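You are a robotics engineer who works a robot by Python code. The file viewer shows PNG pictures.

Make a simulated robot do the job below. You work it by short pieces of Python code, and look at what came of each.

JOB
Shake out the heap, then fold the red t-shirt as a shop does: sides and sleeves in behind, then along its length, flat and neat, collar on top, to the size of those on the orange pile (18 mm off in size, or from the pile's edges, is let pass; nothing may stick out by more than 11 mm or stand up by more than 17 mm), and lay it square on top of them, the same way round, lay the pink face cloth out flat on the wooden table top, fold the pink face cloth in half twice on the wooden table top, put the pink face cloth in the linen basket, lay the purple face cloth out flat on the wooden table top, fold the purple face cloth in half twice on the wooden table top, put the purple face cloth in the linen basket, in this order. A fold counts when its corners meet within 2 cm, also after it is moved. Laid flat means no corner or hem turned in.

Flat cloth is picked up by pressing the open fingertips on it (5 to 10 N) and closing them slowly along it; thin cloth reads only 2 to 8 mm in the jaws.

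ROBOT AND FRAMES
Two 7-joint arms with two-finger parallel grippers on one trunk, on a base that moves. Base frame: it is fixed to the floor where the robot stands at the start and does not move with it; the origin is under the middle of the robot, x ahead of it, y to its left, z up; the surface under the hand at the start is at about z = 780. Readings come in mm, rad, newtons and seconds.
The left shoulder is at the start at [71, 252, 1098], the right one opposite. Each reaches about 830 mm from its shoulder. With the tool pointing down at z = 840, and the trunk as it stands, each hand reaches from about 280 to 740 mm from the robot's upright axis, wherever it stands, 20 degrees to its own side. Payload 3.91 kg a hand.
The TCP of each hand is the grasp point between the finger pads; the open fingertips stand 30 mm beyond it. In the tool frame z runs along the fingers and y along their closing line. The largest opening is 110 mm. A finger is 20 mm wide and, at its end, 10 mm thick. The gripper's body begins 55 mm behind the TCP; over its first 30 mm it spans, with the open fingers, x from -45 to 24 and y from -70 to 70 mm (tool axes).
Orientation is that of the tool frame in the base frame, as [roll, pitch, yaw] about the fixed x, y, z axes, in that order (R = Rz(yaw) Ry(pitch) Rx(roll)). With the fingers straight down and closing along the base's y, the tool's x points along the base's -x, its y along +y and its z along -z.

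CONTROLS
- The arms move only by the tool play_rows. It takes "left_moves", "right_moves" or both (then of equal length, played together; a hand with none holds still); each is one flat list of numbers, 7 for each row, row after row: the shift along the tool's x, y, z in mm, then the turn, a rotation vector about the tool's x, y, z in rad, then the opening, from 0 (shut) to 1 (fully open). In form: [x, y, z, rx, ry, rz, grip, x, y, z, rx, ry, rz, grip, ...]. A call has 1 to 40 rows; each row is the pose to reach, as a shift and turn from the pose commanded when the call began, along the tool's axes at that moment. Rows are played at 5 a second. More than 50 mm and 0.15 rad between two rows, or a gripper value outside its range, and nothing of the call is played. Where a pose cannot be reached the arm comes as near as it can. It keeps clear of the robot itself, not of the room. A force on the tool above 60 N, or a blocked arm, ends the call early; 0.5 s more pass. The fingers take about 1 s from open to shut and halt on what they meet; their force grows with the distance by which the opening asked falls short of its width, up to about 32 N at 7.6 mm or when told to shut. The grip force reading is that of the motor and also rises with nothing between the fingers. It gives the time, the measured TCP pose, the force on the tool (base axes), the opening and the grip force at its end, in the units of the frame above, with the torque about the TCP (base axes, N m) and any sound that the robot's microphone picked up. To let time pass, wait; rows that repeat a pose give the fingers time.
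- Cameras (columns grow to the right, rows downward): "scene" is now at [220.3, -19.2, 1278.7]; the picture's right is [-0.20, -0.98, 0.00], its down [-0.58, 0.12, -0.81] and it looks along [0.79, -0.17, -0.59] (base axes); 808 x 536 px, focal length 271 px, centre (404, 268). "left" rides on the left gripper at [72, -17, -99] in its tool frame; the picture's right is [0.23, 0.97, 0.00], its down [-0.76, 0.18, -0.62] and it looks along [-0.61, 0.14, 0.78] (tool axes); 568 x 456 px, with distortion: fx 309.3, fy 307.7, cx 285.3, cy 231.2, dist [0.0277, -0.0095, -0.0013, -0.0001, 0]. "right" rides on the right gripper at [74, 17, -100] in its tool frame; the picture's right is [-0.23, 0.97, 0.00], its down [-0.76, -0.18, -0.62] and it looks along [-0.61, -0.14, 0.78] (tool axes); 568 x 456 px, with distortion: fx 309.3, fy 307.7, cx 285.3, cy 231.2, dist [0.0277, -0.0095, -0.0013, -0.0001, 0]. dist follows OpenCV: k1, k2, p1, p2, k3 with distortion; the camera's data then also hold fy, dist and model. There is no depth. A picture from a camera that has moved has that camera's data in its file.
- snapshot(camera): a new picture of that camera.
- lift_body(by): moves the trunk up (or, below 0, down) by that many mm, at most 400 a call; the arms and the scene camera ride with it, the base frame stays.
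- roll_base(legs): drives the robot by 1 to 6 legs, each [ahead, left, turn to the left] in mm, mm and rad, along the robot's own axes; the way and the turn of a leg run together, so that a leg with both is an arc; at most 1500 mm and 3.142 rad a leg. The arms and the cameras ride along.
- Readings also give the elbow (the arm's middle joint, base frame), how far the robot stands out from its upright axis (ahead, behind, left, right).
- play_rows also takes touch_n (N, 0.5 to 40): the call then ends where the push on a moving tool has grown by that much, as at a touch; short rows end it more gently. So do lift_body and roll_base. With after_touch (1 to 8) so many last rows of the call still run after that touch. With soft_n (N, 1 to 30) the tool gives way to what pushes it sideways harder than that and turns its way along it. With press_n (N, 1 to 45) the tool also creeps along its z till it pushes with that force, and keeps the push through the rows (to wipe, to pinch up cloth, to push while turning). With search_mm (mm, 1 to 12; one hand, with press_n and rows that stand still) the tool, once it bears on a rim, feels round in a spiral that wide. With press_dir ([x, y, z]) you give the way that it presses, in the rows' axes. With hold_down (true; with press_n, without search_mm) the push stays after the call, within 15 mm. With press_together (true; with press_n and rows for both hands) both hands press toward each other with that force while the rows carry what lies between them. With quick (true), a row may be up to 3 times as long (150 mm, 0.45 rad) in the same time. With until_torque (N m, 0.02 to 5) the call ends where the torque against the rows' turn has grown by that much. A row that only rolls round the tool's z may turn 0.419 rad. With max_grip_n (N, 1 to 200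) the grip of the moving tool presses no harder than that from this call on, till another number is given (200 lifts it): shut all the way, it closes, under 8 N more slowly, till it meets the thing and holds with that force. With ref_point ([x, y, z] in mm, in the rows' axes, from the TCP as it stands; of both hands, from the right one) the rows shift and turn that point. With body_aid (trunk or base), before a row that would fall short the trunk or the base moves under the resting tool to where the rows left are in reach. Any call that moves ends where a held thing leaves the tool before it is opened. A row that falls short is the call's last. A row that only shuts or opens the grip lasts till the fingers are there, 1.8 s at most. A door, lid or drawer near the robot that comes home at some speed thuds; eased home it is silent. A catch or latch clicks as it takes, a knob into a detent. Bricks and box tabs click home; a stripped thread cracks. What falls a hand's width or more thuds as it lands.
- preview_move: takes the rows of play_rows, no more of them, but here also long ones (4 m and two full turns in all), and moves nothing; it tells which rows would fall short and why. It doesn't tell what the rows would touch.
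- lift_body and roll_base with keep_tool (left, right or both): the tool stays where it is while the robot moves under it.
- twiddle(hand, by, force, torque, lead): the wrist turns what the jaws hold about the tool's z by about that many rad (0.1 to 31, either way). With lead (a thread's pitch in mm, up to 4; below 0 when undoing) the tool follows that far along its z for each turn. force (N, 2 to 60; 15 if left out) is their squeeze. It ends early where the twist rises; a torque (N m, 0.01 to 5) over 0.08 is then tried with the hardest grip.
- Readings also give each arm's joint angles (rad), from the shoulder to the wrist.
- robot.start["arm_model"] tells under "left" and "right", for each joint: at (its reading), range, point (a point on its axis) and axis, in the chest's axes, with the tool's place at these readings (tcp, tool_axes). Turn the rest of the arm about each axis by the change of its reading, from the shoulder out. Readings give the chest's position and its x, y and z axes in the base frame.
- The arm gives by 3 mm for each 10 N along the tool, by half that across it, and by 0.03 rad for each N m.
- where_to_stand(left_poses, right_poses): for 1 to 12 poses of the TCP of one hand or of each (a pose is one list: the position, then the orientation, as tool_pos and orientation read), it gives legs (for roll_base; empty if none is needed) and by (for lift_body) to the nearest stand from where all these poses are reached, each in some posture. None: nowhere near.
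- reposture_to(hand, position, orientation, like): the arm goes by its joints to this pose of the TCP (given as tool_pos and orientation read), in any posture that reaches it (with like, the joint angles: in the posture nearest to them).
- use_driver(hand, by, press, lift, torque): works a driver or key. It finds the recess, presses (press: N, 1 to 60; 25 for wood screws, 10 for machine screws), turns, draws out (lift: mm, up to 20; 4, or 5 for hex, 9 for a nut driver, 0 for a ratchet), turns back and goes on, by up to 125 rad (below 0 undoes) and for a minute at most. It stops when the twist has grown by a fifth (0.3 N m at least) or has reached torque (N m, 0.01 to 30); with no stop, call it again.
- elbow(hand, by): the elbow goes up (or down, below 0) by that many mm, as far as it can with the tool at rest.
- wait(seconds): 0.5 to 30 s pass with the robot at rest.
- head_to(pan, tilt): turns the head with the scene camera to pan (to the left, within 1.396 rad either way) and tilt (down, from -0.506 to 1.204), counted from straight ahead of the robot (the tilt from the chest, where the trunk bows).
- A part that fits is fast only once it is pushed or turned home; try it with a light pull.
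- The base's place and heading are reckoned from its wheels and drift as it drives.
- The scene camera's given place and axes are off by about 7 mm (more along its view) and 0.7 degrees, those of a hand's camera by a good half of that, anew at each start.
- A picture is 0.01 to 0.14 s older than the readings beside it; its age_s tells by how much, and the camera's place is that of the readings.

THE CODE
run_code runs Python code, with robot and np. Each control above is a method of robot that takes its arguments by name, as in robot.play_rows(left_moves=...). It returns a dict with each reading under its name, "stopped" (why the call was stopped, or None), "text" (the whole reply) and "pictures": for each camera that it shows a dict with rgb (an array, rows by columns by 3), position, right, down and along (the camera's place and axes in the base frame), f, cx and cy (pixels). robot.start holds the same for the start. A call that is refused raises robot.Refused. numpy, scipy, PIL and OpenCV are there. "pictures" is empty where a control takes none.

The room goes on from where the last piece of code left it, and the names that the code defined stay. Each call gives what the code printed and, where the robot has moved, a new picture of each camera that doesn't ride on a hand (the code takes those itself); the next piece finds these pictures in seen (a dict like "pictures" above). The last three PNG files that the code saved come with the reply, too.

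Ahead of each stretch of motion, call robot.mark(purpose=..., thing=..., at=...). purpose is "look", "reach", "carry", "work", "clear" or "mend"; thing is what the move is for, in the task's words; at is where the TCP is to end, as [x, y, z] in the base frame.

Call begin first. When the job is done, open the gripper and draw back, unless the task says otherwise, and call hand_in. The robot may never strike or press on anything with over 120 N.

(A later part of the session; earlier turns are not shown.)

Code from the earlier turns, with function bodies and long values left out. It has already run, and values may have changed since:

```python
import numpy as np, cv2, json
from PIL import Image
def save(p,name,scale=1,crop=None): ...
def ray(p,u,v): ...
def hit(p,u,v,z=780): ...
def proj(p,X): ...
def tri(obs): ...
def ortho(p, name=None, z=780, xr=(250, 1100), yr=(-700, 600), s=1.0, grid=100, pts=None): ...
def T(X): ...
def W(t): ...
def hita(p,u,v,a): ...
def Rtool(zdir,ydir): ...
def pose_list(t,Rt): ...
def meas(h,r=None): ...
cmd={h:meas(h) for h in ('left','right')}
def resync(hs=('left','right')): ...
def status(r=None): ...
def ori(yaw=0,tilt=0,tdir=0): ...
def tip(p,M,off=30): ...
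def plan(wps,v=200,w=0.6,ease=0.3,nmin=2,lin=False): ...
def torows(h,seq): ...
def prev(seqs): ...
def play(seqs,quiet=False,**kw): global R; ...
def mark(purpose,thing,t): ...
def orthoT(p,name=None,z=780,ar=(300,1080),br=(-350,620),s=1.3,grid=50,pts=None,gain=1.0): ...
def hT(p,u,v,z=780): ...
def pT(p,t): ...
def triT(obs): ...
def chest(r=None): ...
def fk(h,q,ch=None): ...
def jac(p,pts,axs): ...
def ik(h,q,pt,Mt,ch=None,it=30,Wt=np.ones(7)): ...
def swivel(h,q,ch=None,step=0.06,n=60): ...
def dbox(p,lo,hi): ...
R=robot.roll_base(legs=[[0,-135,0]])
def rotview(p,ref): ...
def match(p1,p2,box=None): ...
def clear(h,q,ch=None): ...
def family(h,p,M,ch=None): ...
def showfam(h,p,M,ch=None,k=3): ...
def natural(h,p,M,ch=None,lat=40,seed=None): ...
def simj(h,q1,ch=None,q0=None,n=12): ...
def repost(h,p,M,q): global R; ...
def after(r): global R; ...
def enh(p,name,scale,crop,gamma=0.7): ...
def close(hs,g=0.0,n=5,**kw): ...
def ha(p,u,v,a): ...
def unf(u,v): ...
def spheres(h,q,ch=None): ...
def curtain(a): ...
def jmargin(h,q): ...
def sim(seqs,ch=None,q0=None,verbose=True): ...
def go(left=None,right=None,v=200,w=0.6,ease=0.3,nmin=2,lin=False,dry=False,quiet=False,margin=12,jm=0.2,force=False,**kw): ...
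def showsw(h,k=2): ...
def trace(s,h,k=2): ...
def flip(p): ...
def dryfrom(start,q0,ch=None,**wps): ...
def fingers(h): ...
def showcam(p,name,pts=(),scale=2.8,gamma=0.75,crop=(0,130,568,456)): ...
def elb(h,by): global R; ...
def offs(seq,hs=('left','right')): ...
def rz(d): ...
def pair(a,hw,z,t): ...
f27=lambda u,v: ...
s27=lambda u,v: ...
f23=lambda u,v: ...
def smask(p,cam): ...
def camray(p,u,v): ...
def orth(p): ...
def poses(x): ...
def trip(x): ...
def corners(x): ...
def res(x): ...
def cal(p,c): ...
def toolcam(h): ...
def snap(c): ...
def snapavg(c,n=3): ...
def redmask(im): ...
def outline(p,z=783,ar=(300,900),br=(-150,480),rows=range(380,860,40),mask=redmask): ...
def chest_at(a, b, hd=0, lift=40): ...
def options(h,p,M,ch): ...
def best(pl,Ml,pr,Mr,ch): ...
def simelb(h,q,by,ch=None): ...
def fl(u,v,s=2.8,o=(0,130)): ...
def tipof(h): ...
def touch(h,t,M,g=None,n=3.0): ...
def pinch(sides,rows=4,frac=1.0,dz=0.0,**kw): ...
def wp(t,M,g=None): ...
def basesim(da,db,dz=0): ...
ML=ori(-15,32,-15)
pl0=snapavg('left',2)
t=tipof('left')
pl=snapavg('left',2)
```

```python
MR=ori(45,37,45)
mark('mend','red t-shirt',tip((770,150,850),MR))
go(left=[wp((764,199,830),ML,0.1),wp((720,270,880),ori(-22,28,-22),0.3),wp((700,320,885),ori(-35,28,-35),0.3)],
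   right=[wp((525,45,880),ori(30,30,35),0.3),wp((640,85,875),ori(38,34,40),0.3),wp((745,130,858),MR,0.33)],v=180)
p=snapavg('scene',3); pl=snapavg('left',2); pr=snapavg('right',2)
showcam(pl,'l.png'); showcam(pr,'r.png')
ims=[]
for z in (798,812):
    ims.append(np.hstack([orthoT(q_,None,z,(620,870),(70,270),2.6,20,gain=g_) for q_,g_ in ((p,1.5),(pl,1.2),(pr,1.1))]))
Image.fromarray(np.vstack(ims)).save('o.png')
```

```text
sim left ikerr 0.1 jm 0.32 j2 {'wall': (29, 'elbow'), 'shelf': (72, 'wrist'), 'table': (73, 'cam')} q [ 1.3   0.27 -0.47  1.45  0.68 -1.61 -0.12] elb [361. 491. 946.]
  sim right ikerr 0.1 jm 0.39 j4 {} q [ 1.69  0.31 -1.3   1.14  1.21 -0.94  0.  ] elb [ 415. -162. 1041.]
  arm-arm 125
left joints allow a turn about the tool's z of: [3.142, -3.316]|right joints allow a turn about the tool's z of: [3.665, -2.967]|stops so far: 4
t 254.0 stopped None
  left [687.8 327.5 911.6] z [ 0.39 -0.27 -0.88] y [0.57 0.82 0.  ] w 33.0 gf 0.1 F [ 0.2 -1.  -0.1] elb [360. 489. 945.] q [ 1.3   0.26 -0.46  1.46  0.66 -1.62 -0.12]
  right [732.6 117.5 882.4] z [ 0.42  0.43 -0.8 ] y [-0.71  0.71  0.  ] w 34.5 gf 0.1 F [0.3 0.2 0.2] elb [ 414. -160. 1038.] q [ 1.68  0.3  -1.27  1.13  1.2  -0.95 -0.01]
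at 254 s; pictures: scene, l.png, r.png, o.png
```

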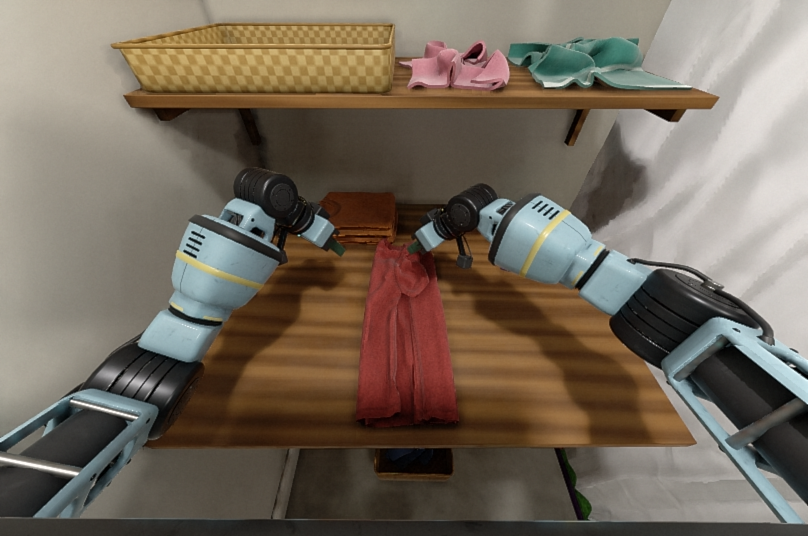

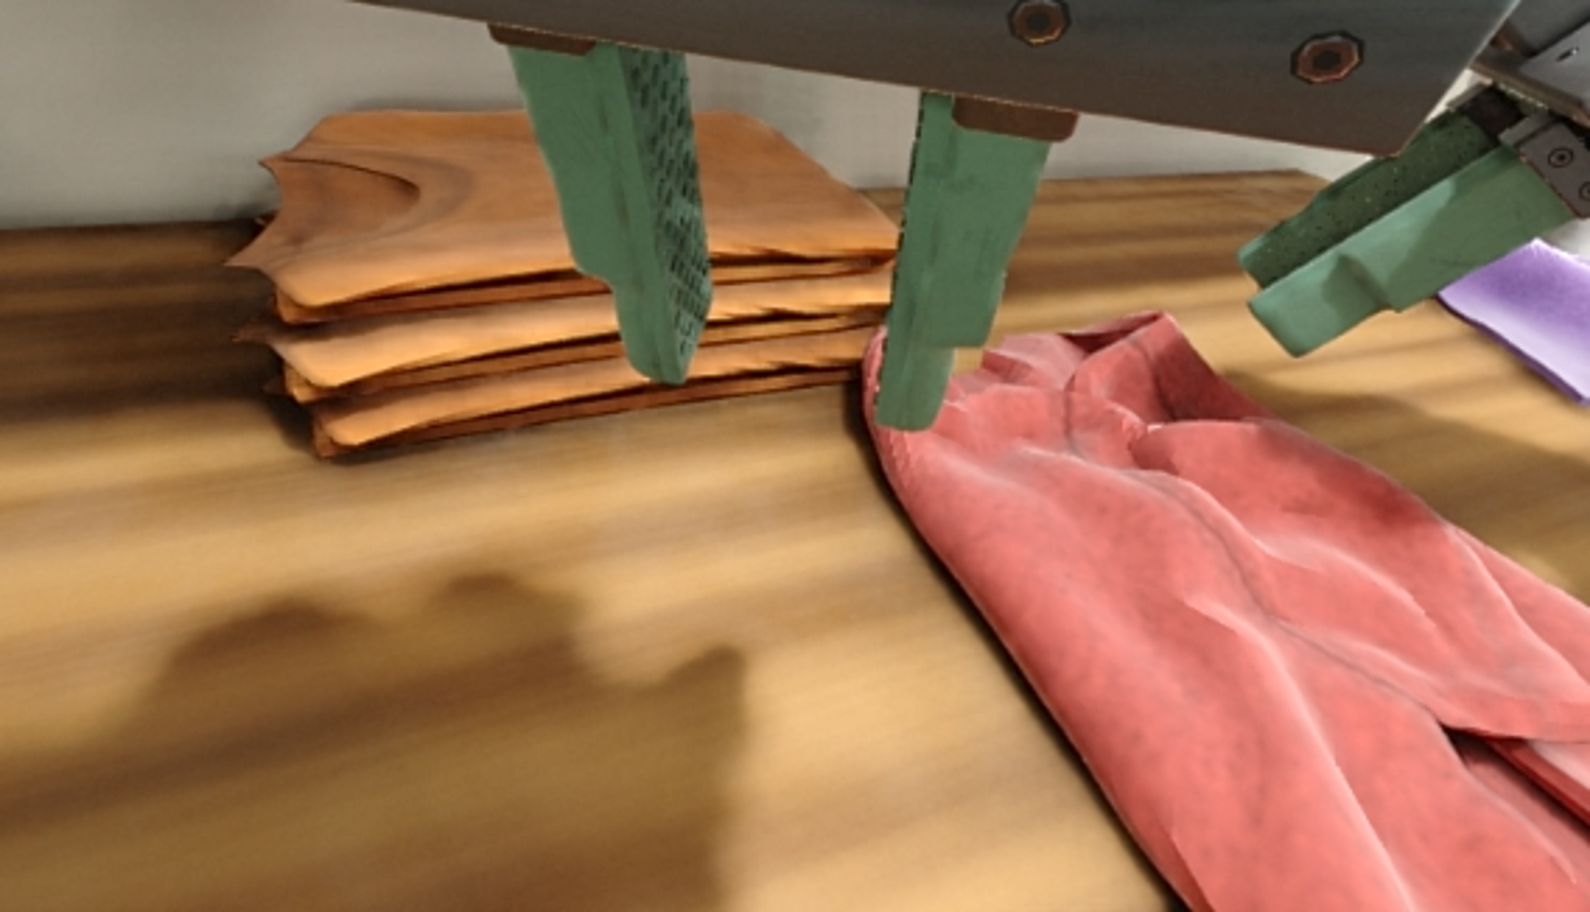

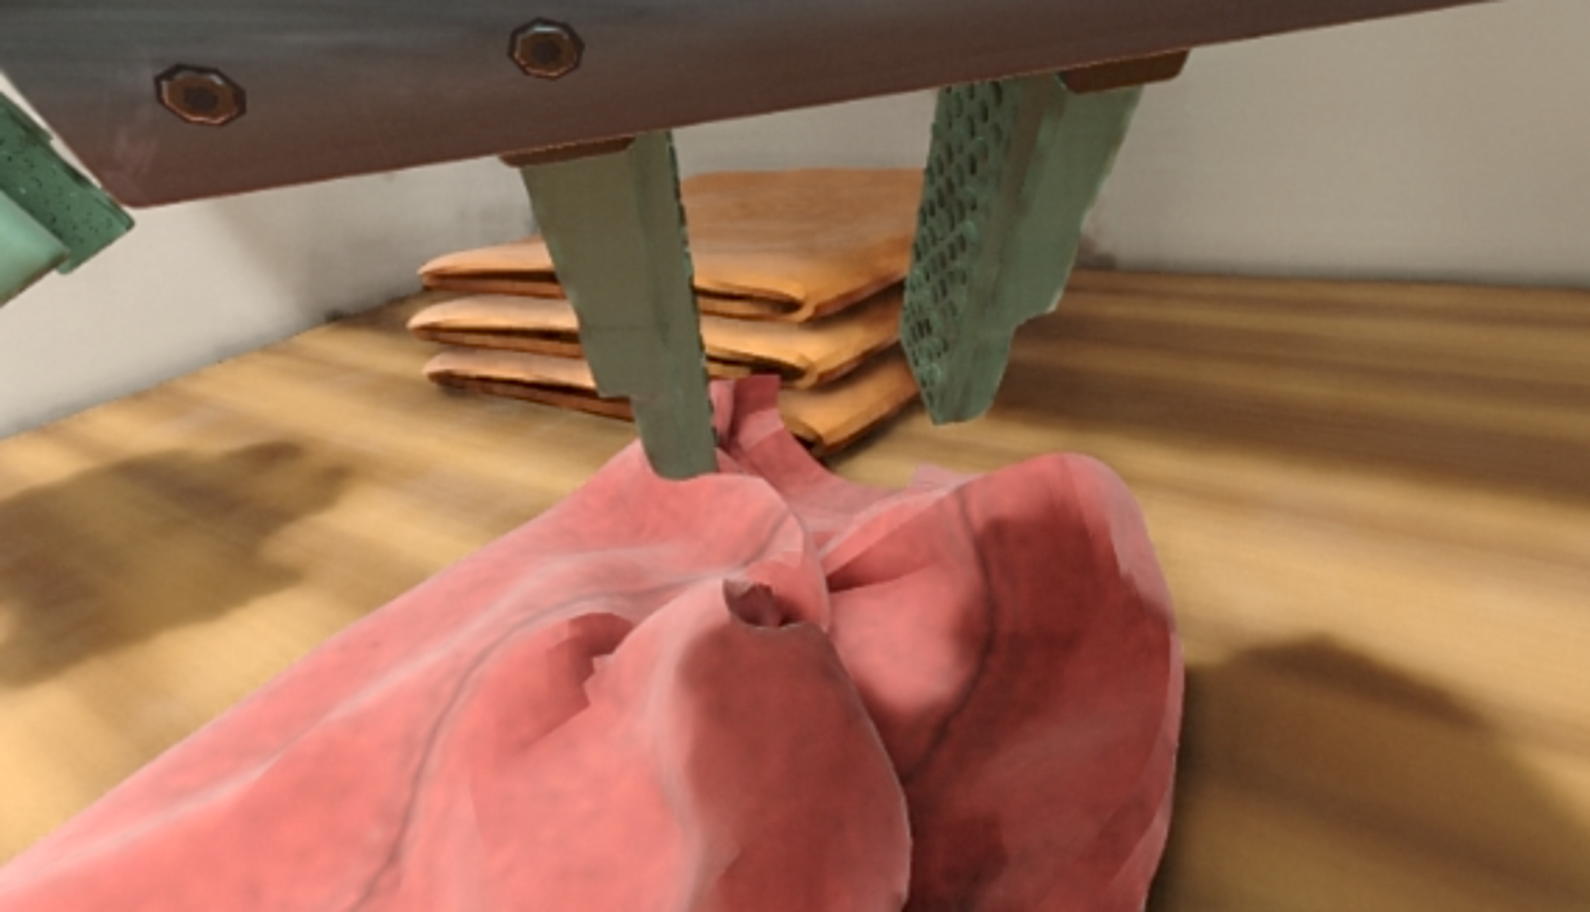

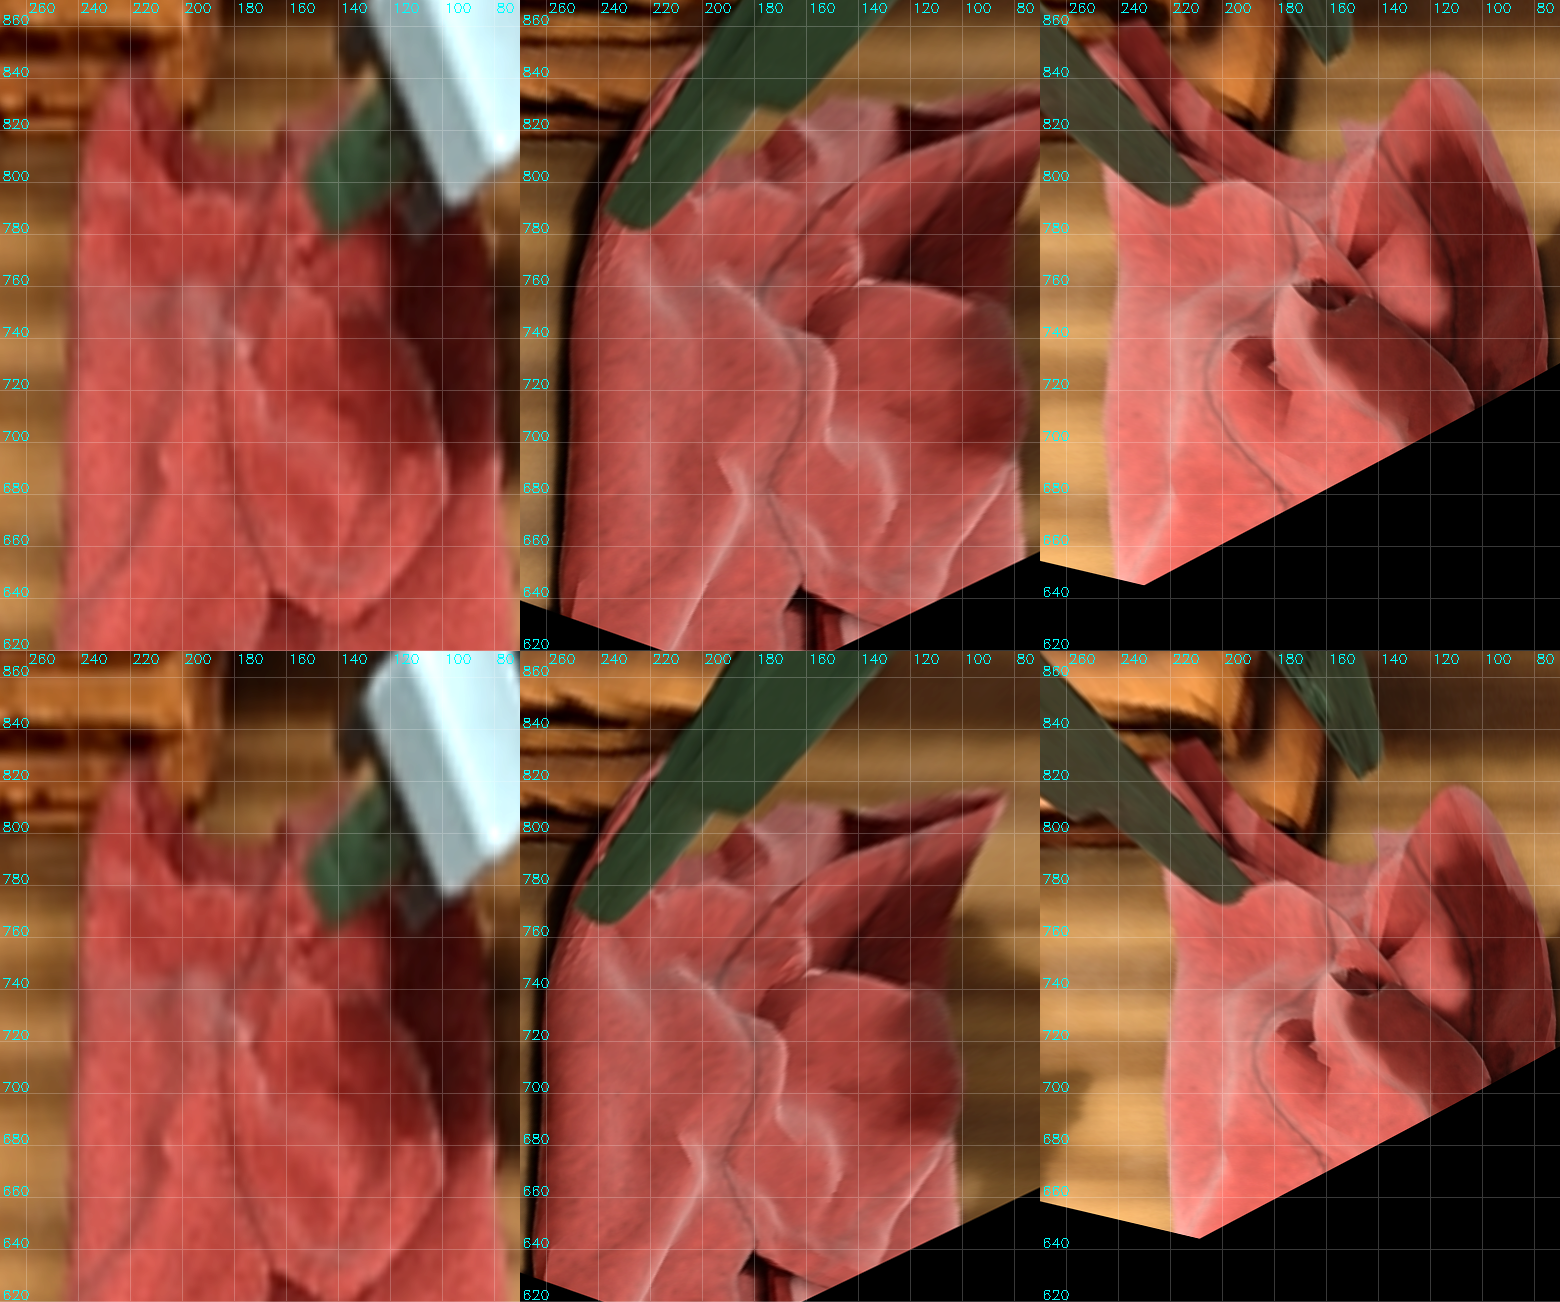

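```python
q0={h:np.array(R[h+'_joint angles']) for h in ('left','right')}
for MR in (ori(40,40,40),ori(30,40,30),ori(30,45,30)):
    st,q=dryfrom(dict(cmd),q0,right=[wp((780,168,830),MR),wp((784,173,799),MR),wp((786,190,830),MR),wp((788,228,840),MR),wp((788,222,810),MR)])
```

```text
sim right ikerr 0.1 jm 0.24 j4 {'table': (53, 'cam')} q [ 1.68 -0.15 -1.24  0.44  1.2  -0.72 -0.18] elb [ 413.  -11. 1040.]
--
  sim right ikerr 0.1 jm 0.27 j2 {'table': (51, 'cam')} q [ 1.67 -0.13 -1.31  0.55  0.98 -0.74  0.22] elb [ 412.  -16. 1036.]
--
  sim right ikerr 0.0 jm 0.34 j2 {'table': (43, 'cam')} q [ 1.63 -0.06 -1.32  0.69  0.86 -0.68  0.35] elb [ 412.  -40. 1020.]
--
at 254 s; pictures: none, as the robot has not moved
```

```python
MR=ori(34,41,34)
mark('mend','red t-shirt',tip((783,173,801),MR))
go(right=[wp((778,168,832),MR,0.33),wp((783,173,801),MR,0.33)],v=80,quiet=True)
pl=snapavg('left',2); pr=snapavg('right',2)
showcam(pl,'l.png'); showcam(pr,'r.png')
```

```text
right joints allow a turn about the tool's z of: [3.316, -3.316]|stops so far: 4
at 256 s; pictures: scene, l.png, r.png
```

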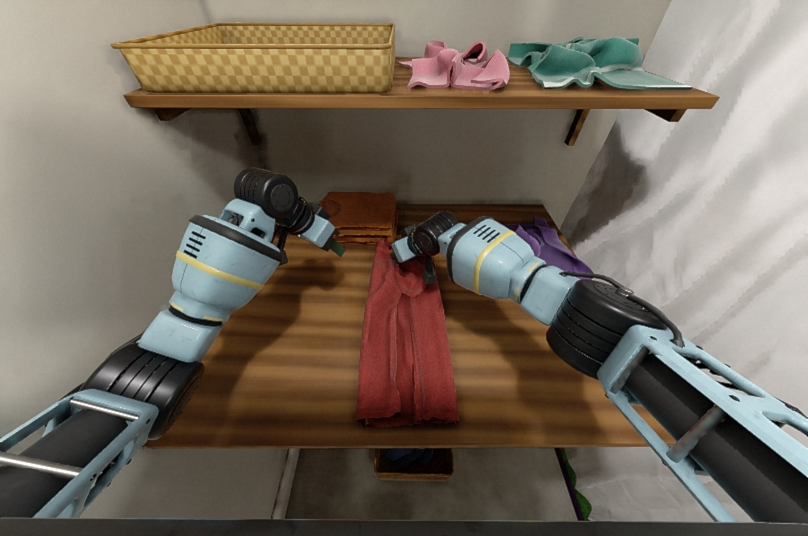

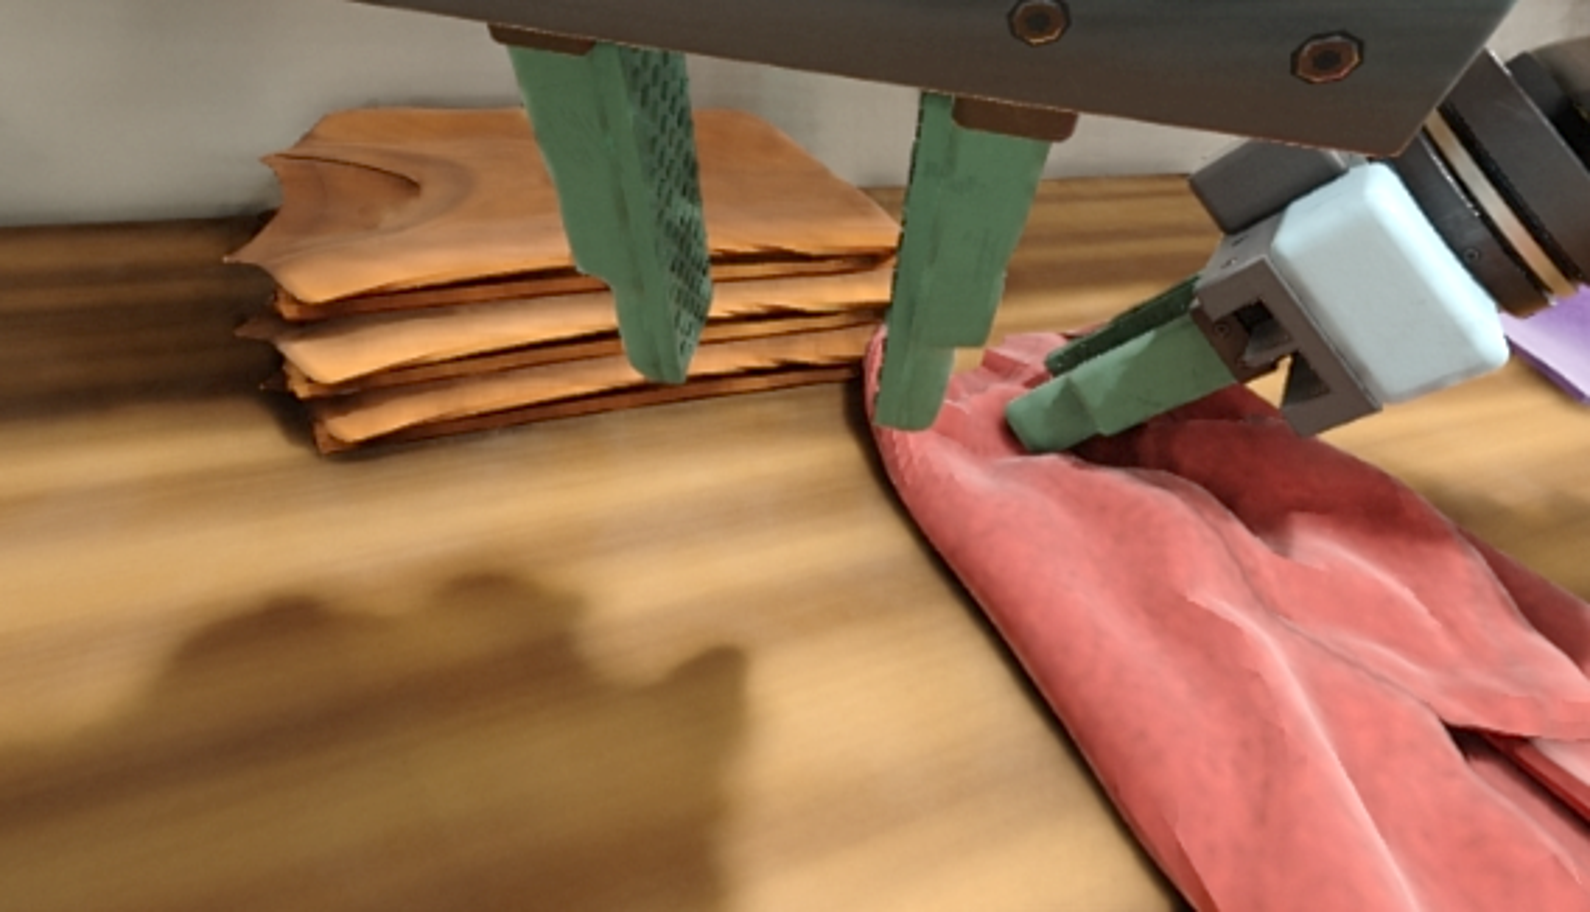

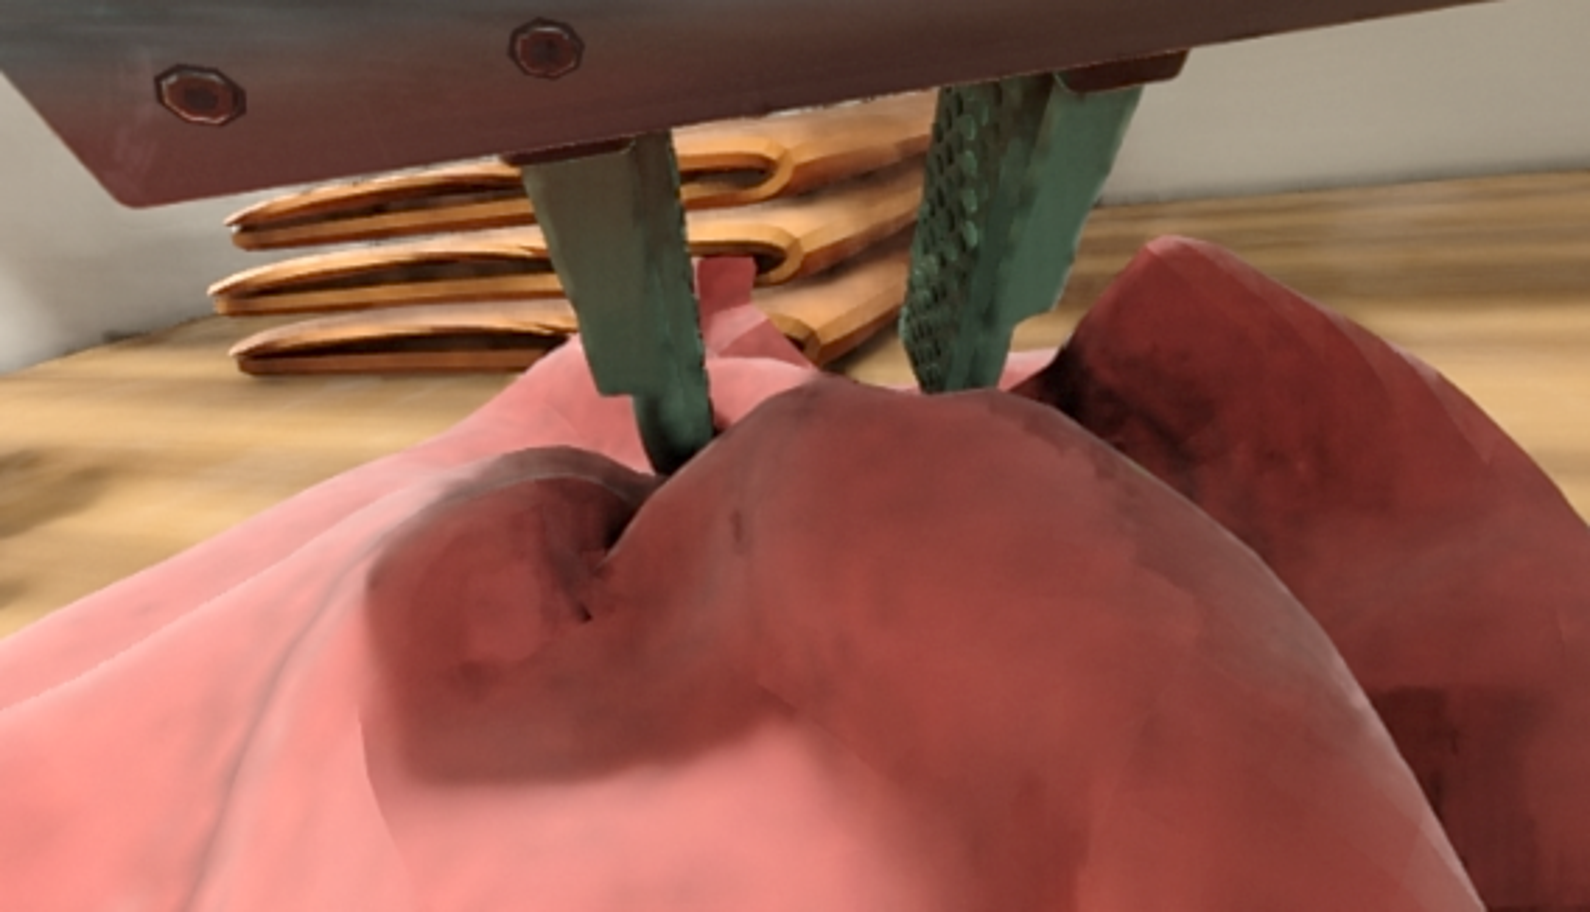

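```python
go(right=[wp((783,173,798),MR,0.33)],v=40,quiet=True)
pinch({'right':+1},rows=4,frac=0.7)
pl=snapavg('left',2); pr=snapavg('right',2)
showcam(pl,'l.png'); showcam(pr,'r.png')
```

```text
right joints allow a turn about the tool's z of: [3.316, -3.316]|stops so far: 4
right joints allow a turn about the tool's z of: [3.316, -3.316]|stops so far: 4
t 257.8 stopped None
  left [688.1 327.8 910.9] z [ 0.39 -0.26 -0.88] y [0.57 0.82 0.  ] w 33.0 gf 0.0 F [ 0.6 -0.8 -0.5] elb [360. 489. 944.] q [ 1.29  0.26 -0.46  1.45  0.66 -1.62 -0.12]
  right [760.4 170.9 821. ] z [ 0.55  0.37 -0.75] y [-0.56  0.83  0.  ] w 2.2 gf 32.3 F [ 0.4 -0.3  0.1] elb [ 414.  -82. 1016.] q [ 1.62  0.07 -1.33  0.82  0.99 -0.73  0.22]
at 258 s; pictures: scene, l.png, r.png
```

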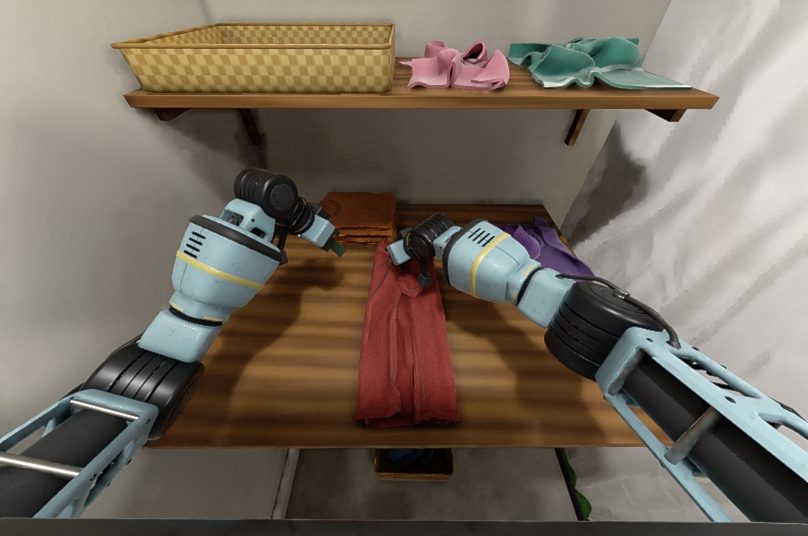

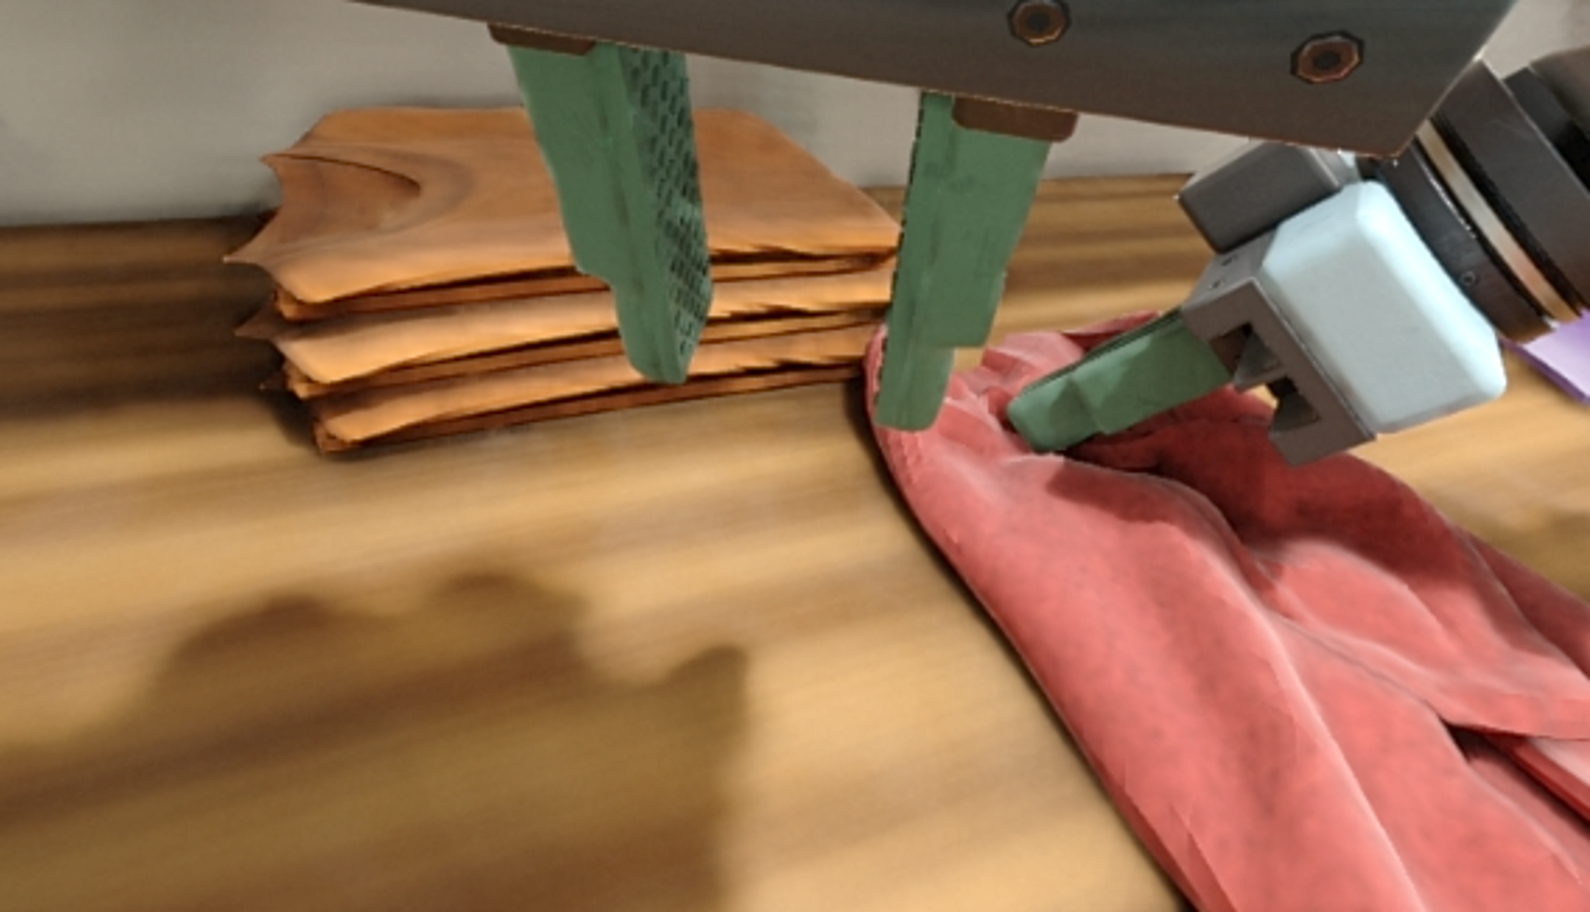

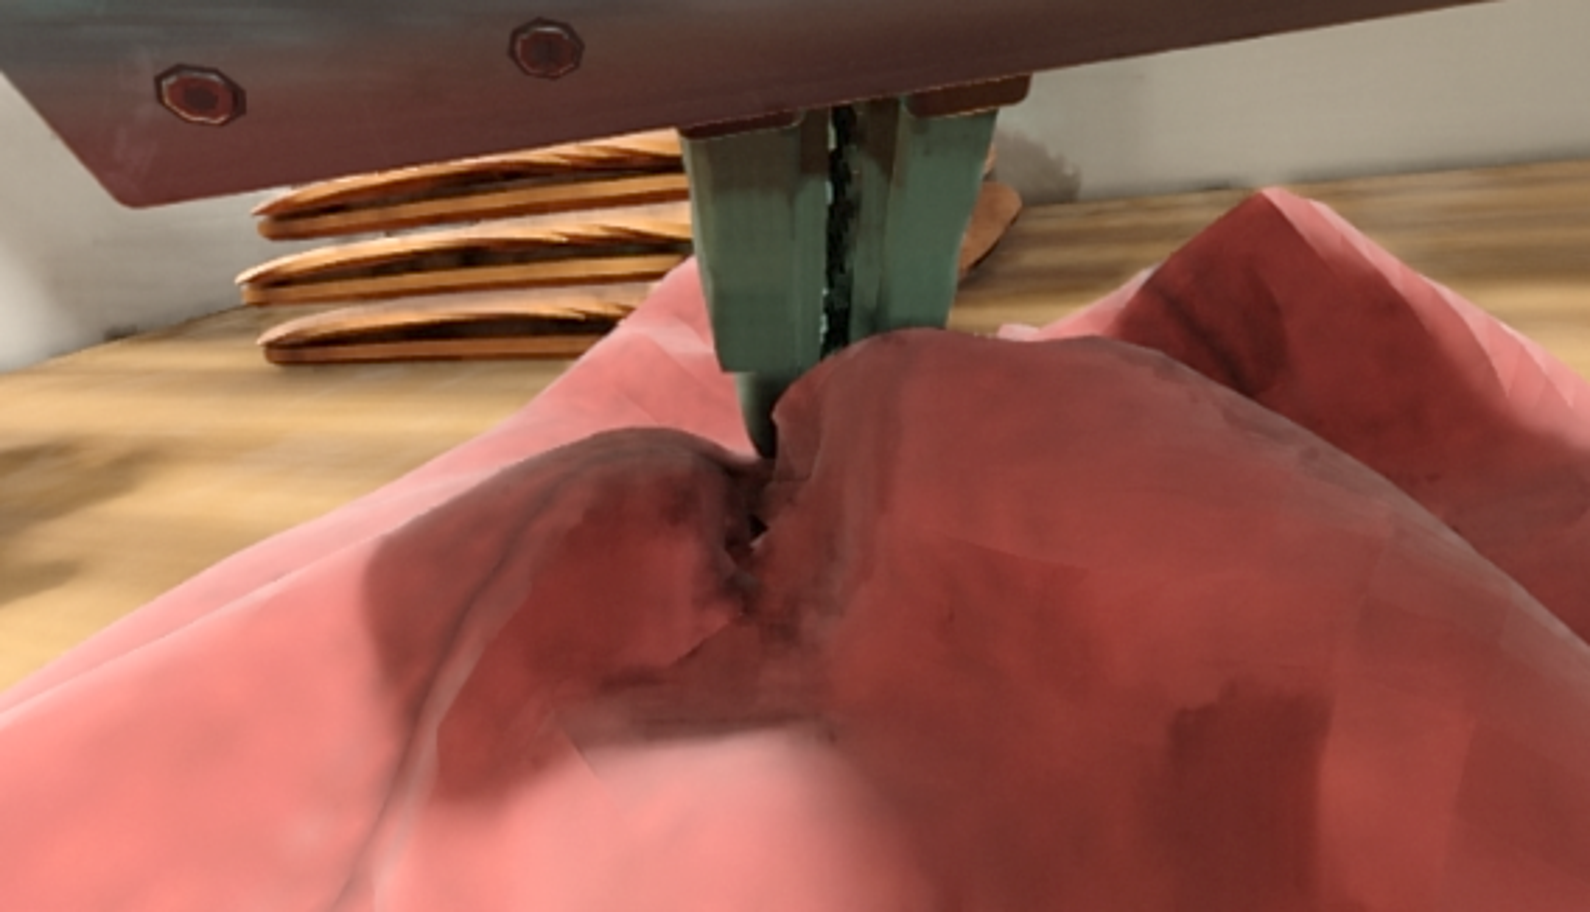

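```python
MR2=ori(30,43,30)
mark('mend','red t-shirt',tip((788,228,838),MR2))
go(right=[wp((780,192,826),MR),wp((788,228,840),MR2)],v=50)
p=snapavg('scene',3); pl=snapavg('left',2); pr=snapavg('right',2)
showcam(pl,'l.png'); showcam(pr,'r.png'); orthoT(p,'ortho.png',788,(320,900),(0,450),2,50,gain=1.5)
```

```text
sim right ikerr 0.2 jm 0.34 j2 {'table': (47, 'cam')} q [ 1.69 -0.06 -1.33  0.71  0.92 -0.76  0.35] elb [ 418.  -38. 1040.]
right joints allow a turn about the tool's z of: [2.967, -3.491]|stops so far: 4
t 260.1 stopped None
  left [688.2 327.7 911. ] z [ 0.39 -0.26 -0.88] y [0.57 0.82 0.  ] w 33.0 gf 0.0 F [ 0.5 -0.9 -0.1] elb [360. 489. 944.] q [ 1.29  0.26 -0.46  1.45  0.66 -1.62 -0.12]
  right [770.1 217.2 861.8] z [ 0.59  0.35 -0.73] y [-0.5   0.86  0.  ] w 2.2 gf 32.0 F [-0.1 -0.3 -0.2] elb [ 418.  -37. 1038.] q [ 1.69 -0.06 -1.31  0.71  0.92 -0.76  0.33]
at 260 s; pictures: scene, l.png, r.png, ortho.png
```

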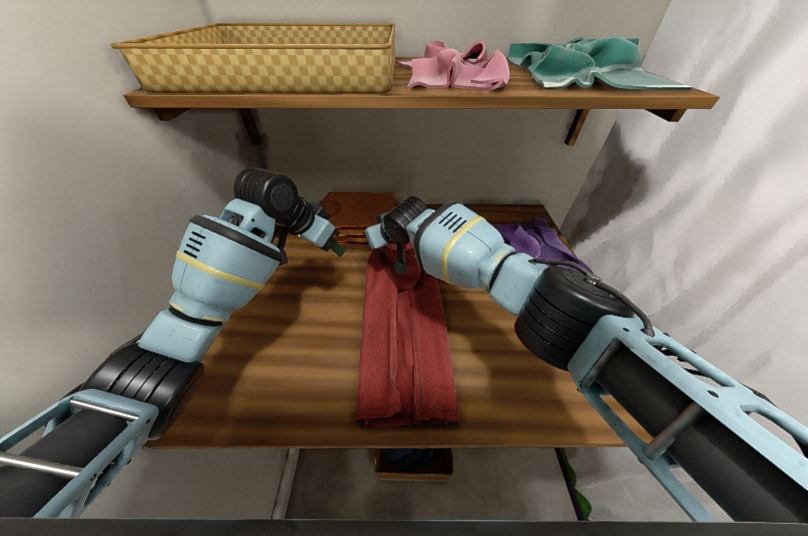

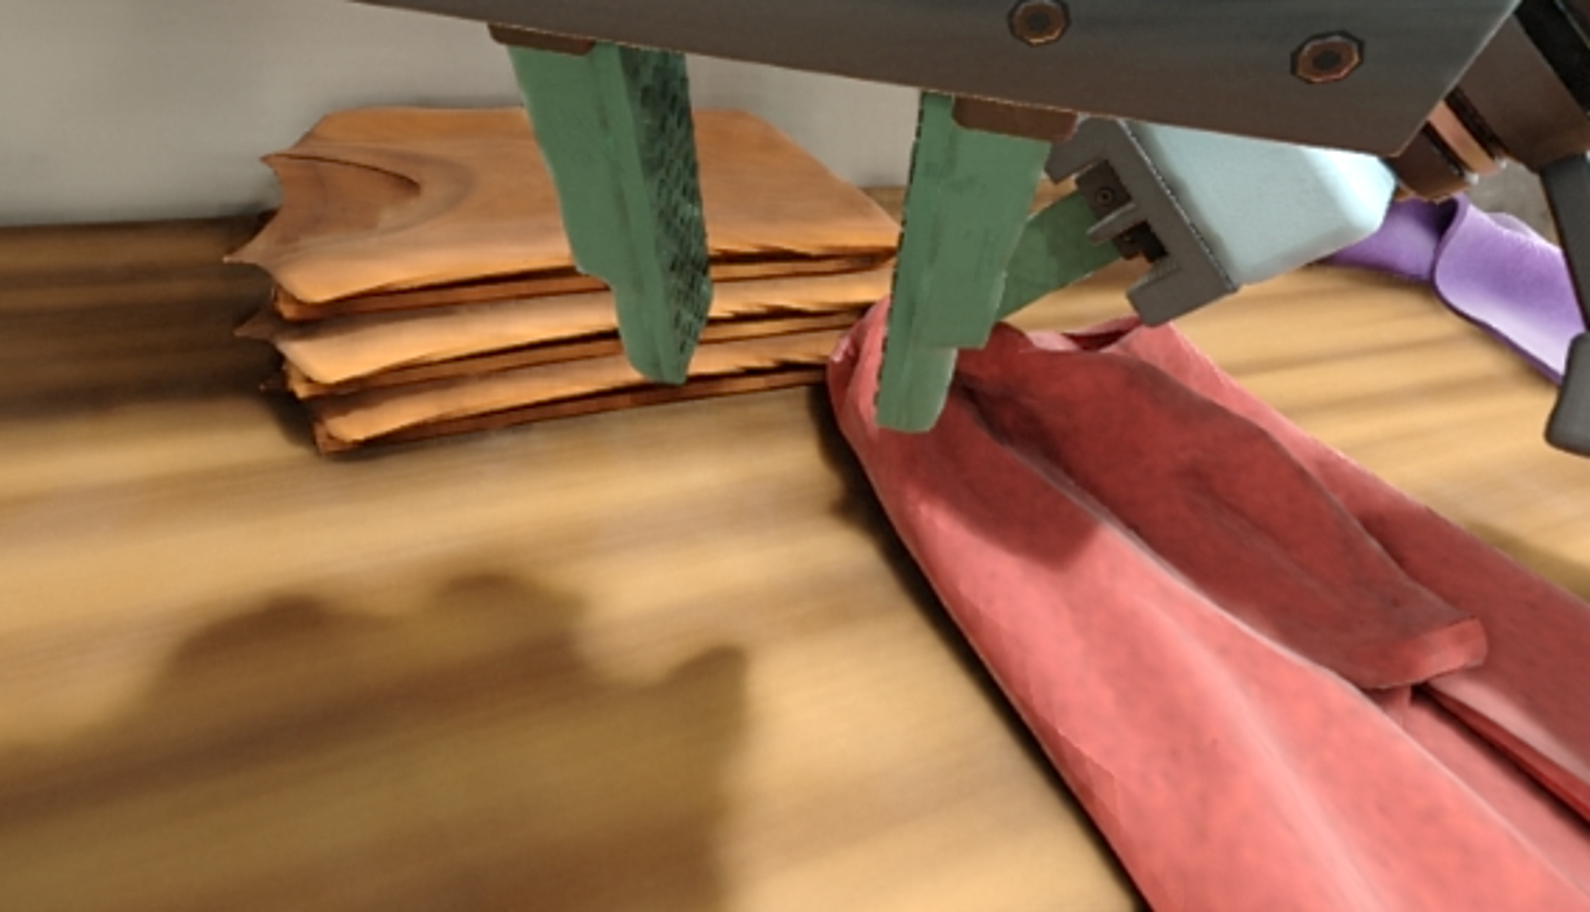

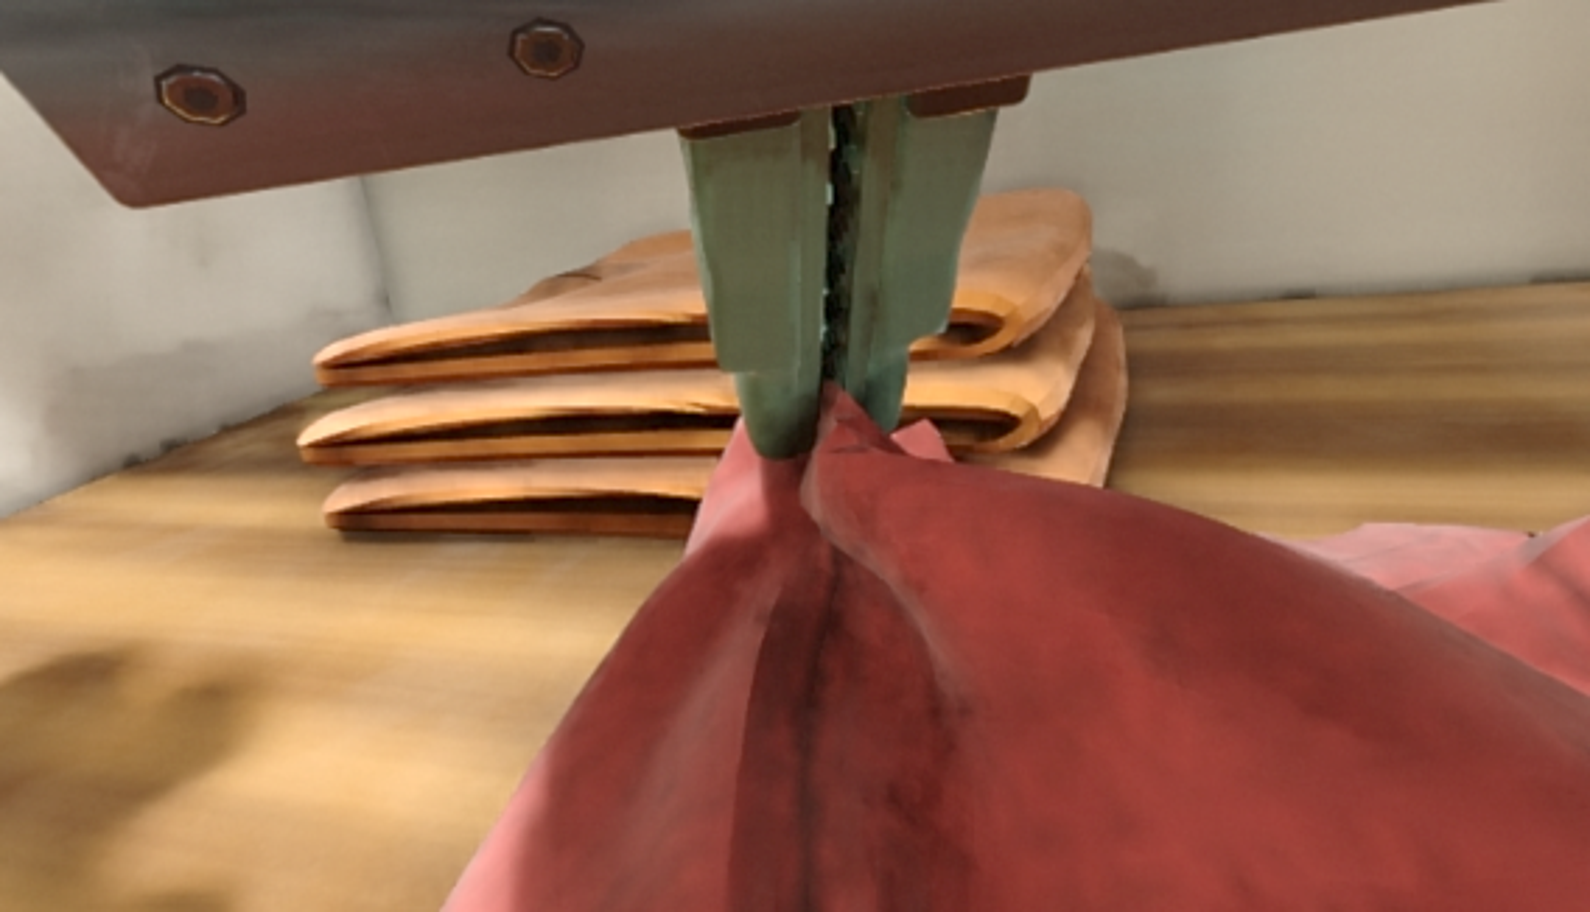

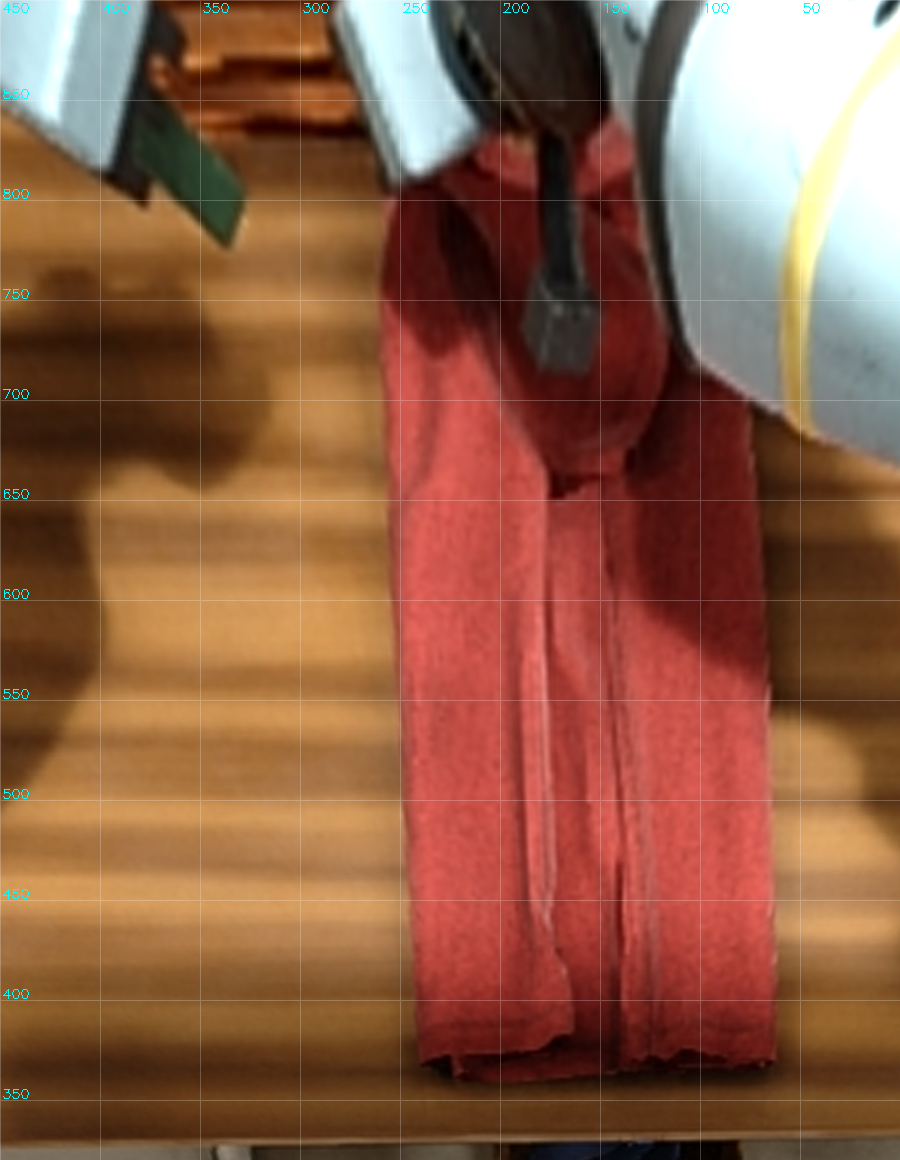

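```python
mark('mend','red t-shirt',tip((788,230,804),MR2))
go(right=[wp((788,231,803),MR2)],v=45,quiet=True)
pl=snapavg('left',2); showcam(pl,'l0.png')
mark('clear','red t-shirt',(620,90,900))
go(right=[wp((788,231,804),MR2,0.16),wp((780,226,825),MR2,0.2),wp((740,190,865),ori(30,38,30),0.2),wp((600,70,885),ori(30,28,30),0.2)],v=130,w=0.6)
p=snapavg('scene',3); pl=snapavg('left',2); pr=snapavg('right',2)
showcam(pl,'l.png'); showcam(pr,'r.png'); orthoT(p,'ortho.png',788,(320,900),(0,450),2,50,gain=1.5)
```

```text
right joints allow a turn about the tool's z of: [2.967, -3.316]|stops so far: 4
  sim right ikerr 0.2 jm 0.28 j2 {'table': (48, 'cam')} q [ 1.65  0.62 -1.29  1.89  0.98 -1.34  0.7 ] elb [ 377. -257. 1043.]
right joints allow a turn about the tool's z of: [3.316, -4.189]|stops so far: 4
t 265.2 stopped None
  left [688.2 327.9 911.1] z [ 0.39 -0.26 -0.88] y [0.57 0.82 0.  ] w 33.0 gf 0.1 F [ 0.7 -0.8 -0.1] elb [360. 489. 945.] q [ 1.29  0.26 -0.46  1.45  0.66 -1.61 -0.12]
  right [587.5  62.6 911. ] z [ 0.41  0.23 -0.88] y [-0.5   0.87  0.  ] w 22.2 gf 0.2 F [ 0.2  0.1 -0.2] elb [ 378. -260. 1049.] q [ 1.67  0.62 -1.32  1.89  0.99 -1.32  0.72]
at 265 s; pictures: scene, l.png, r.png, ortho.png
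```

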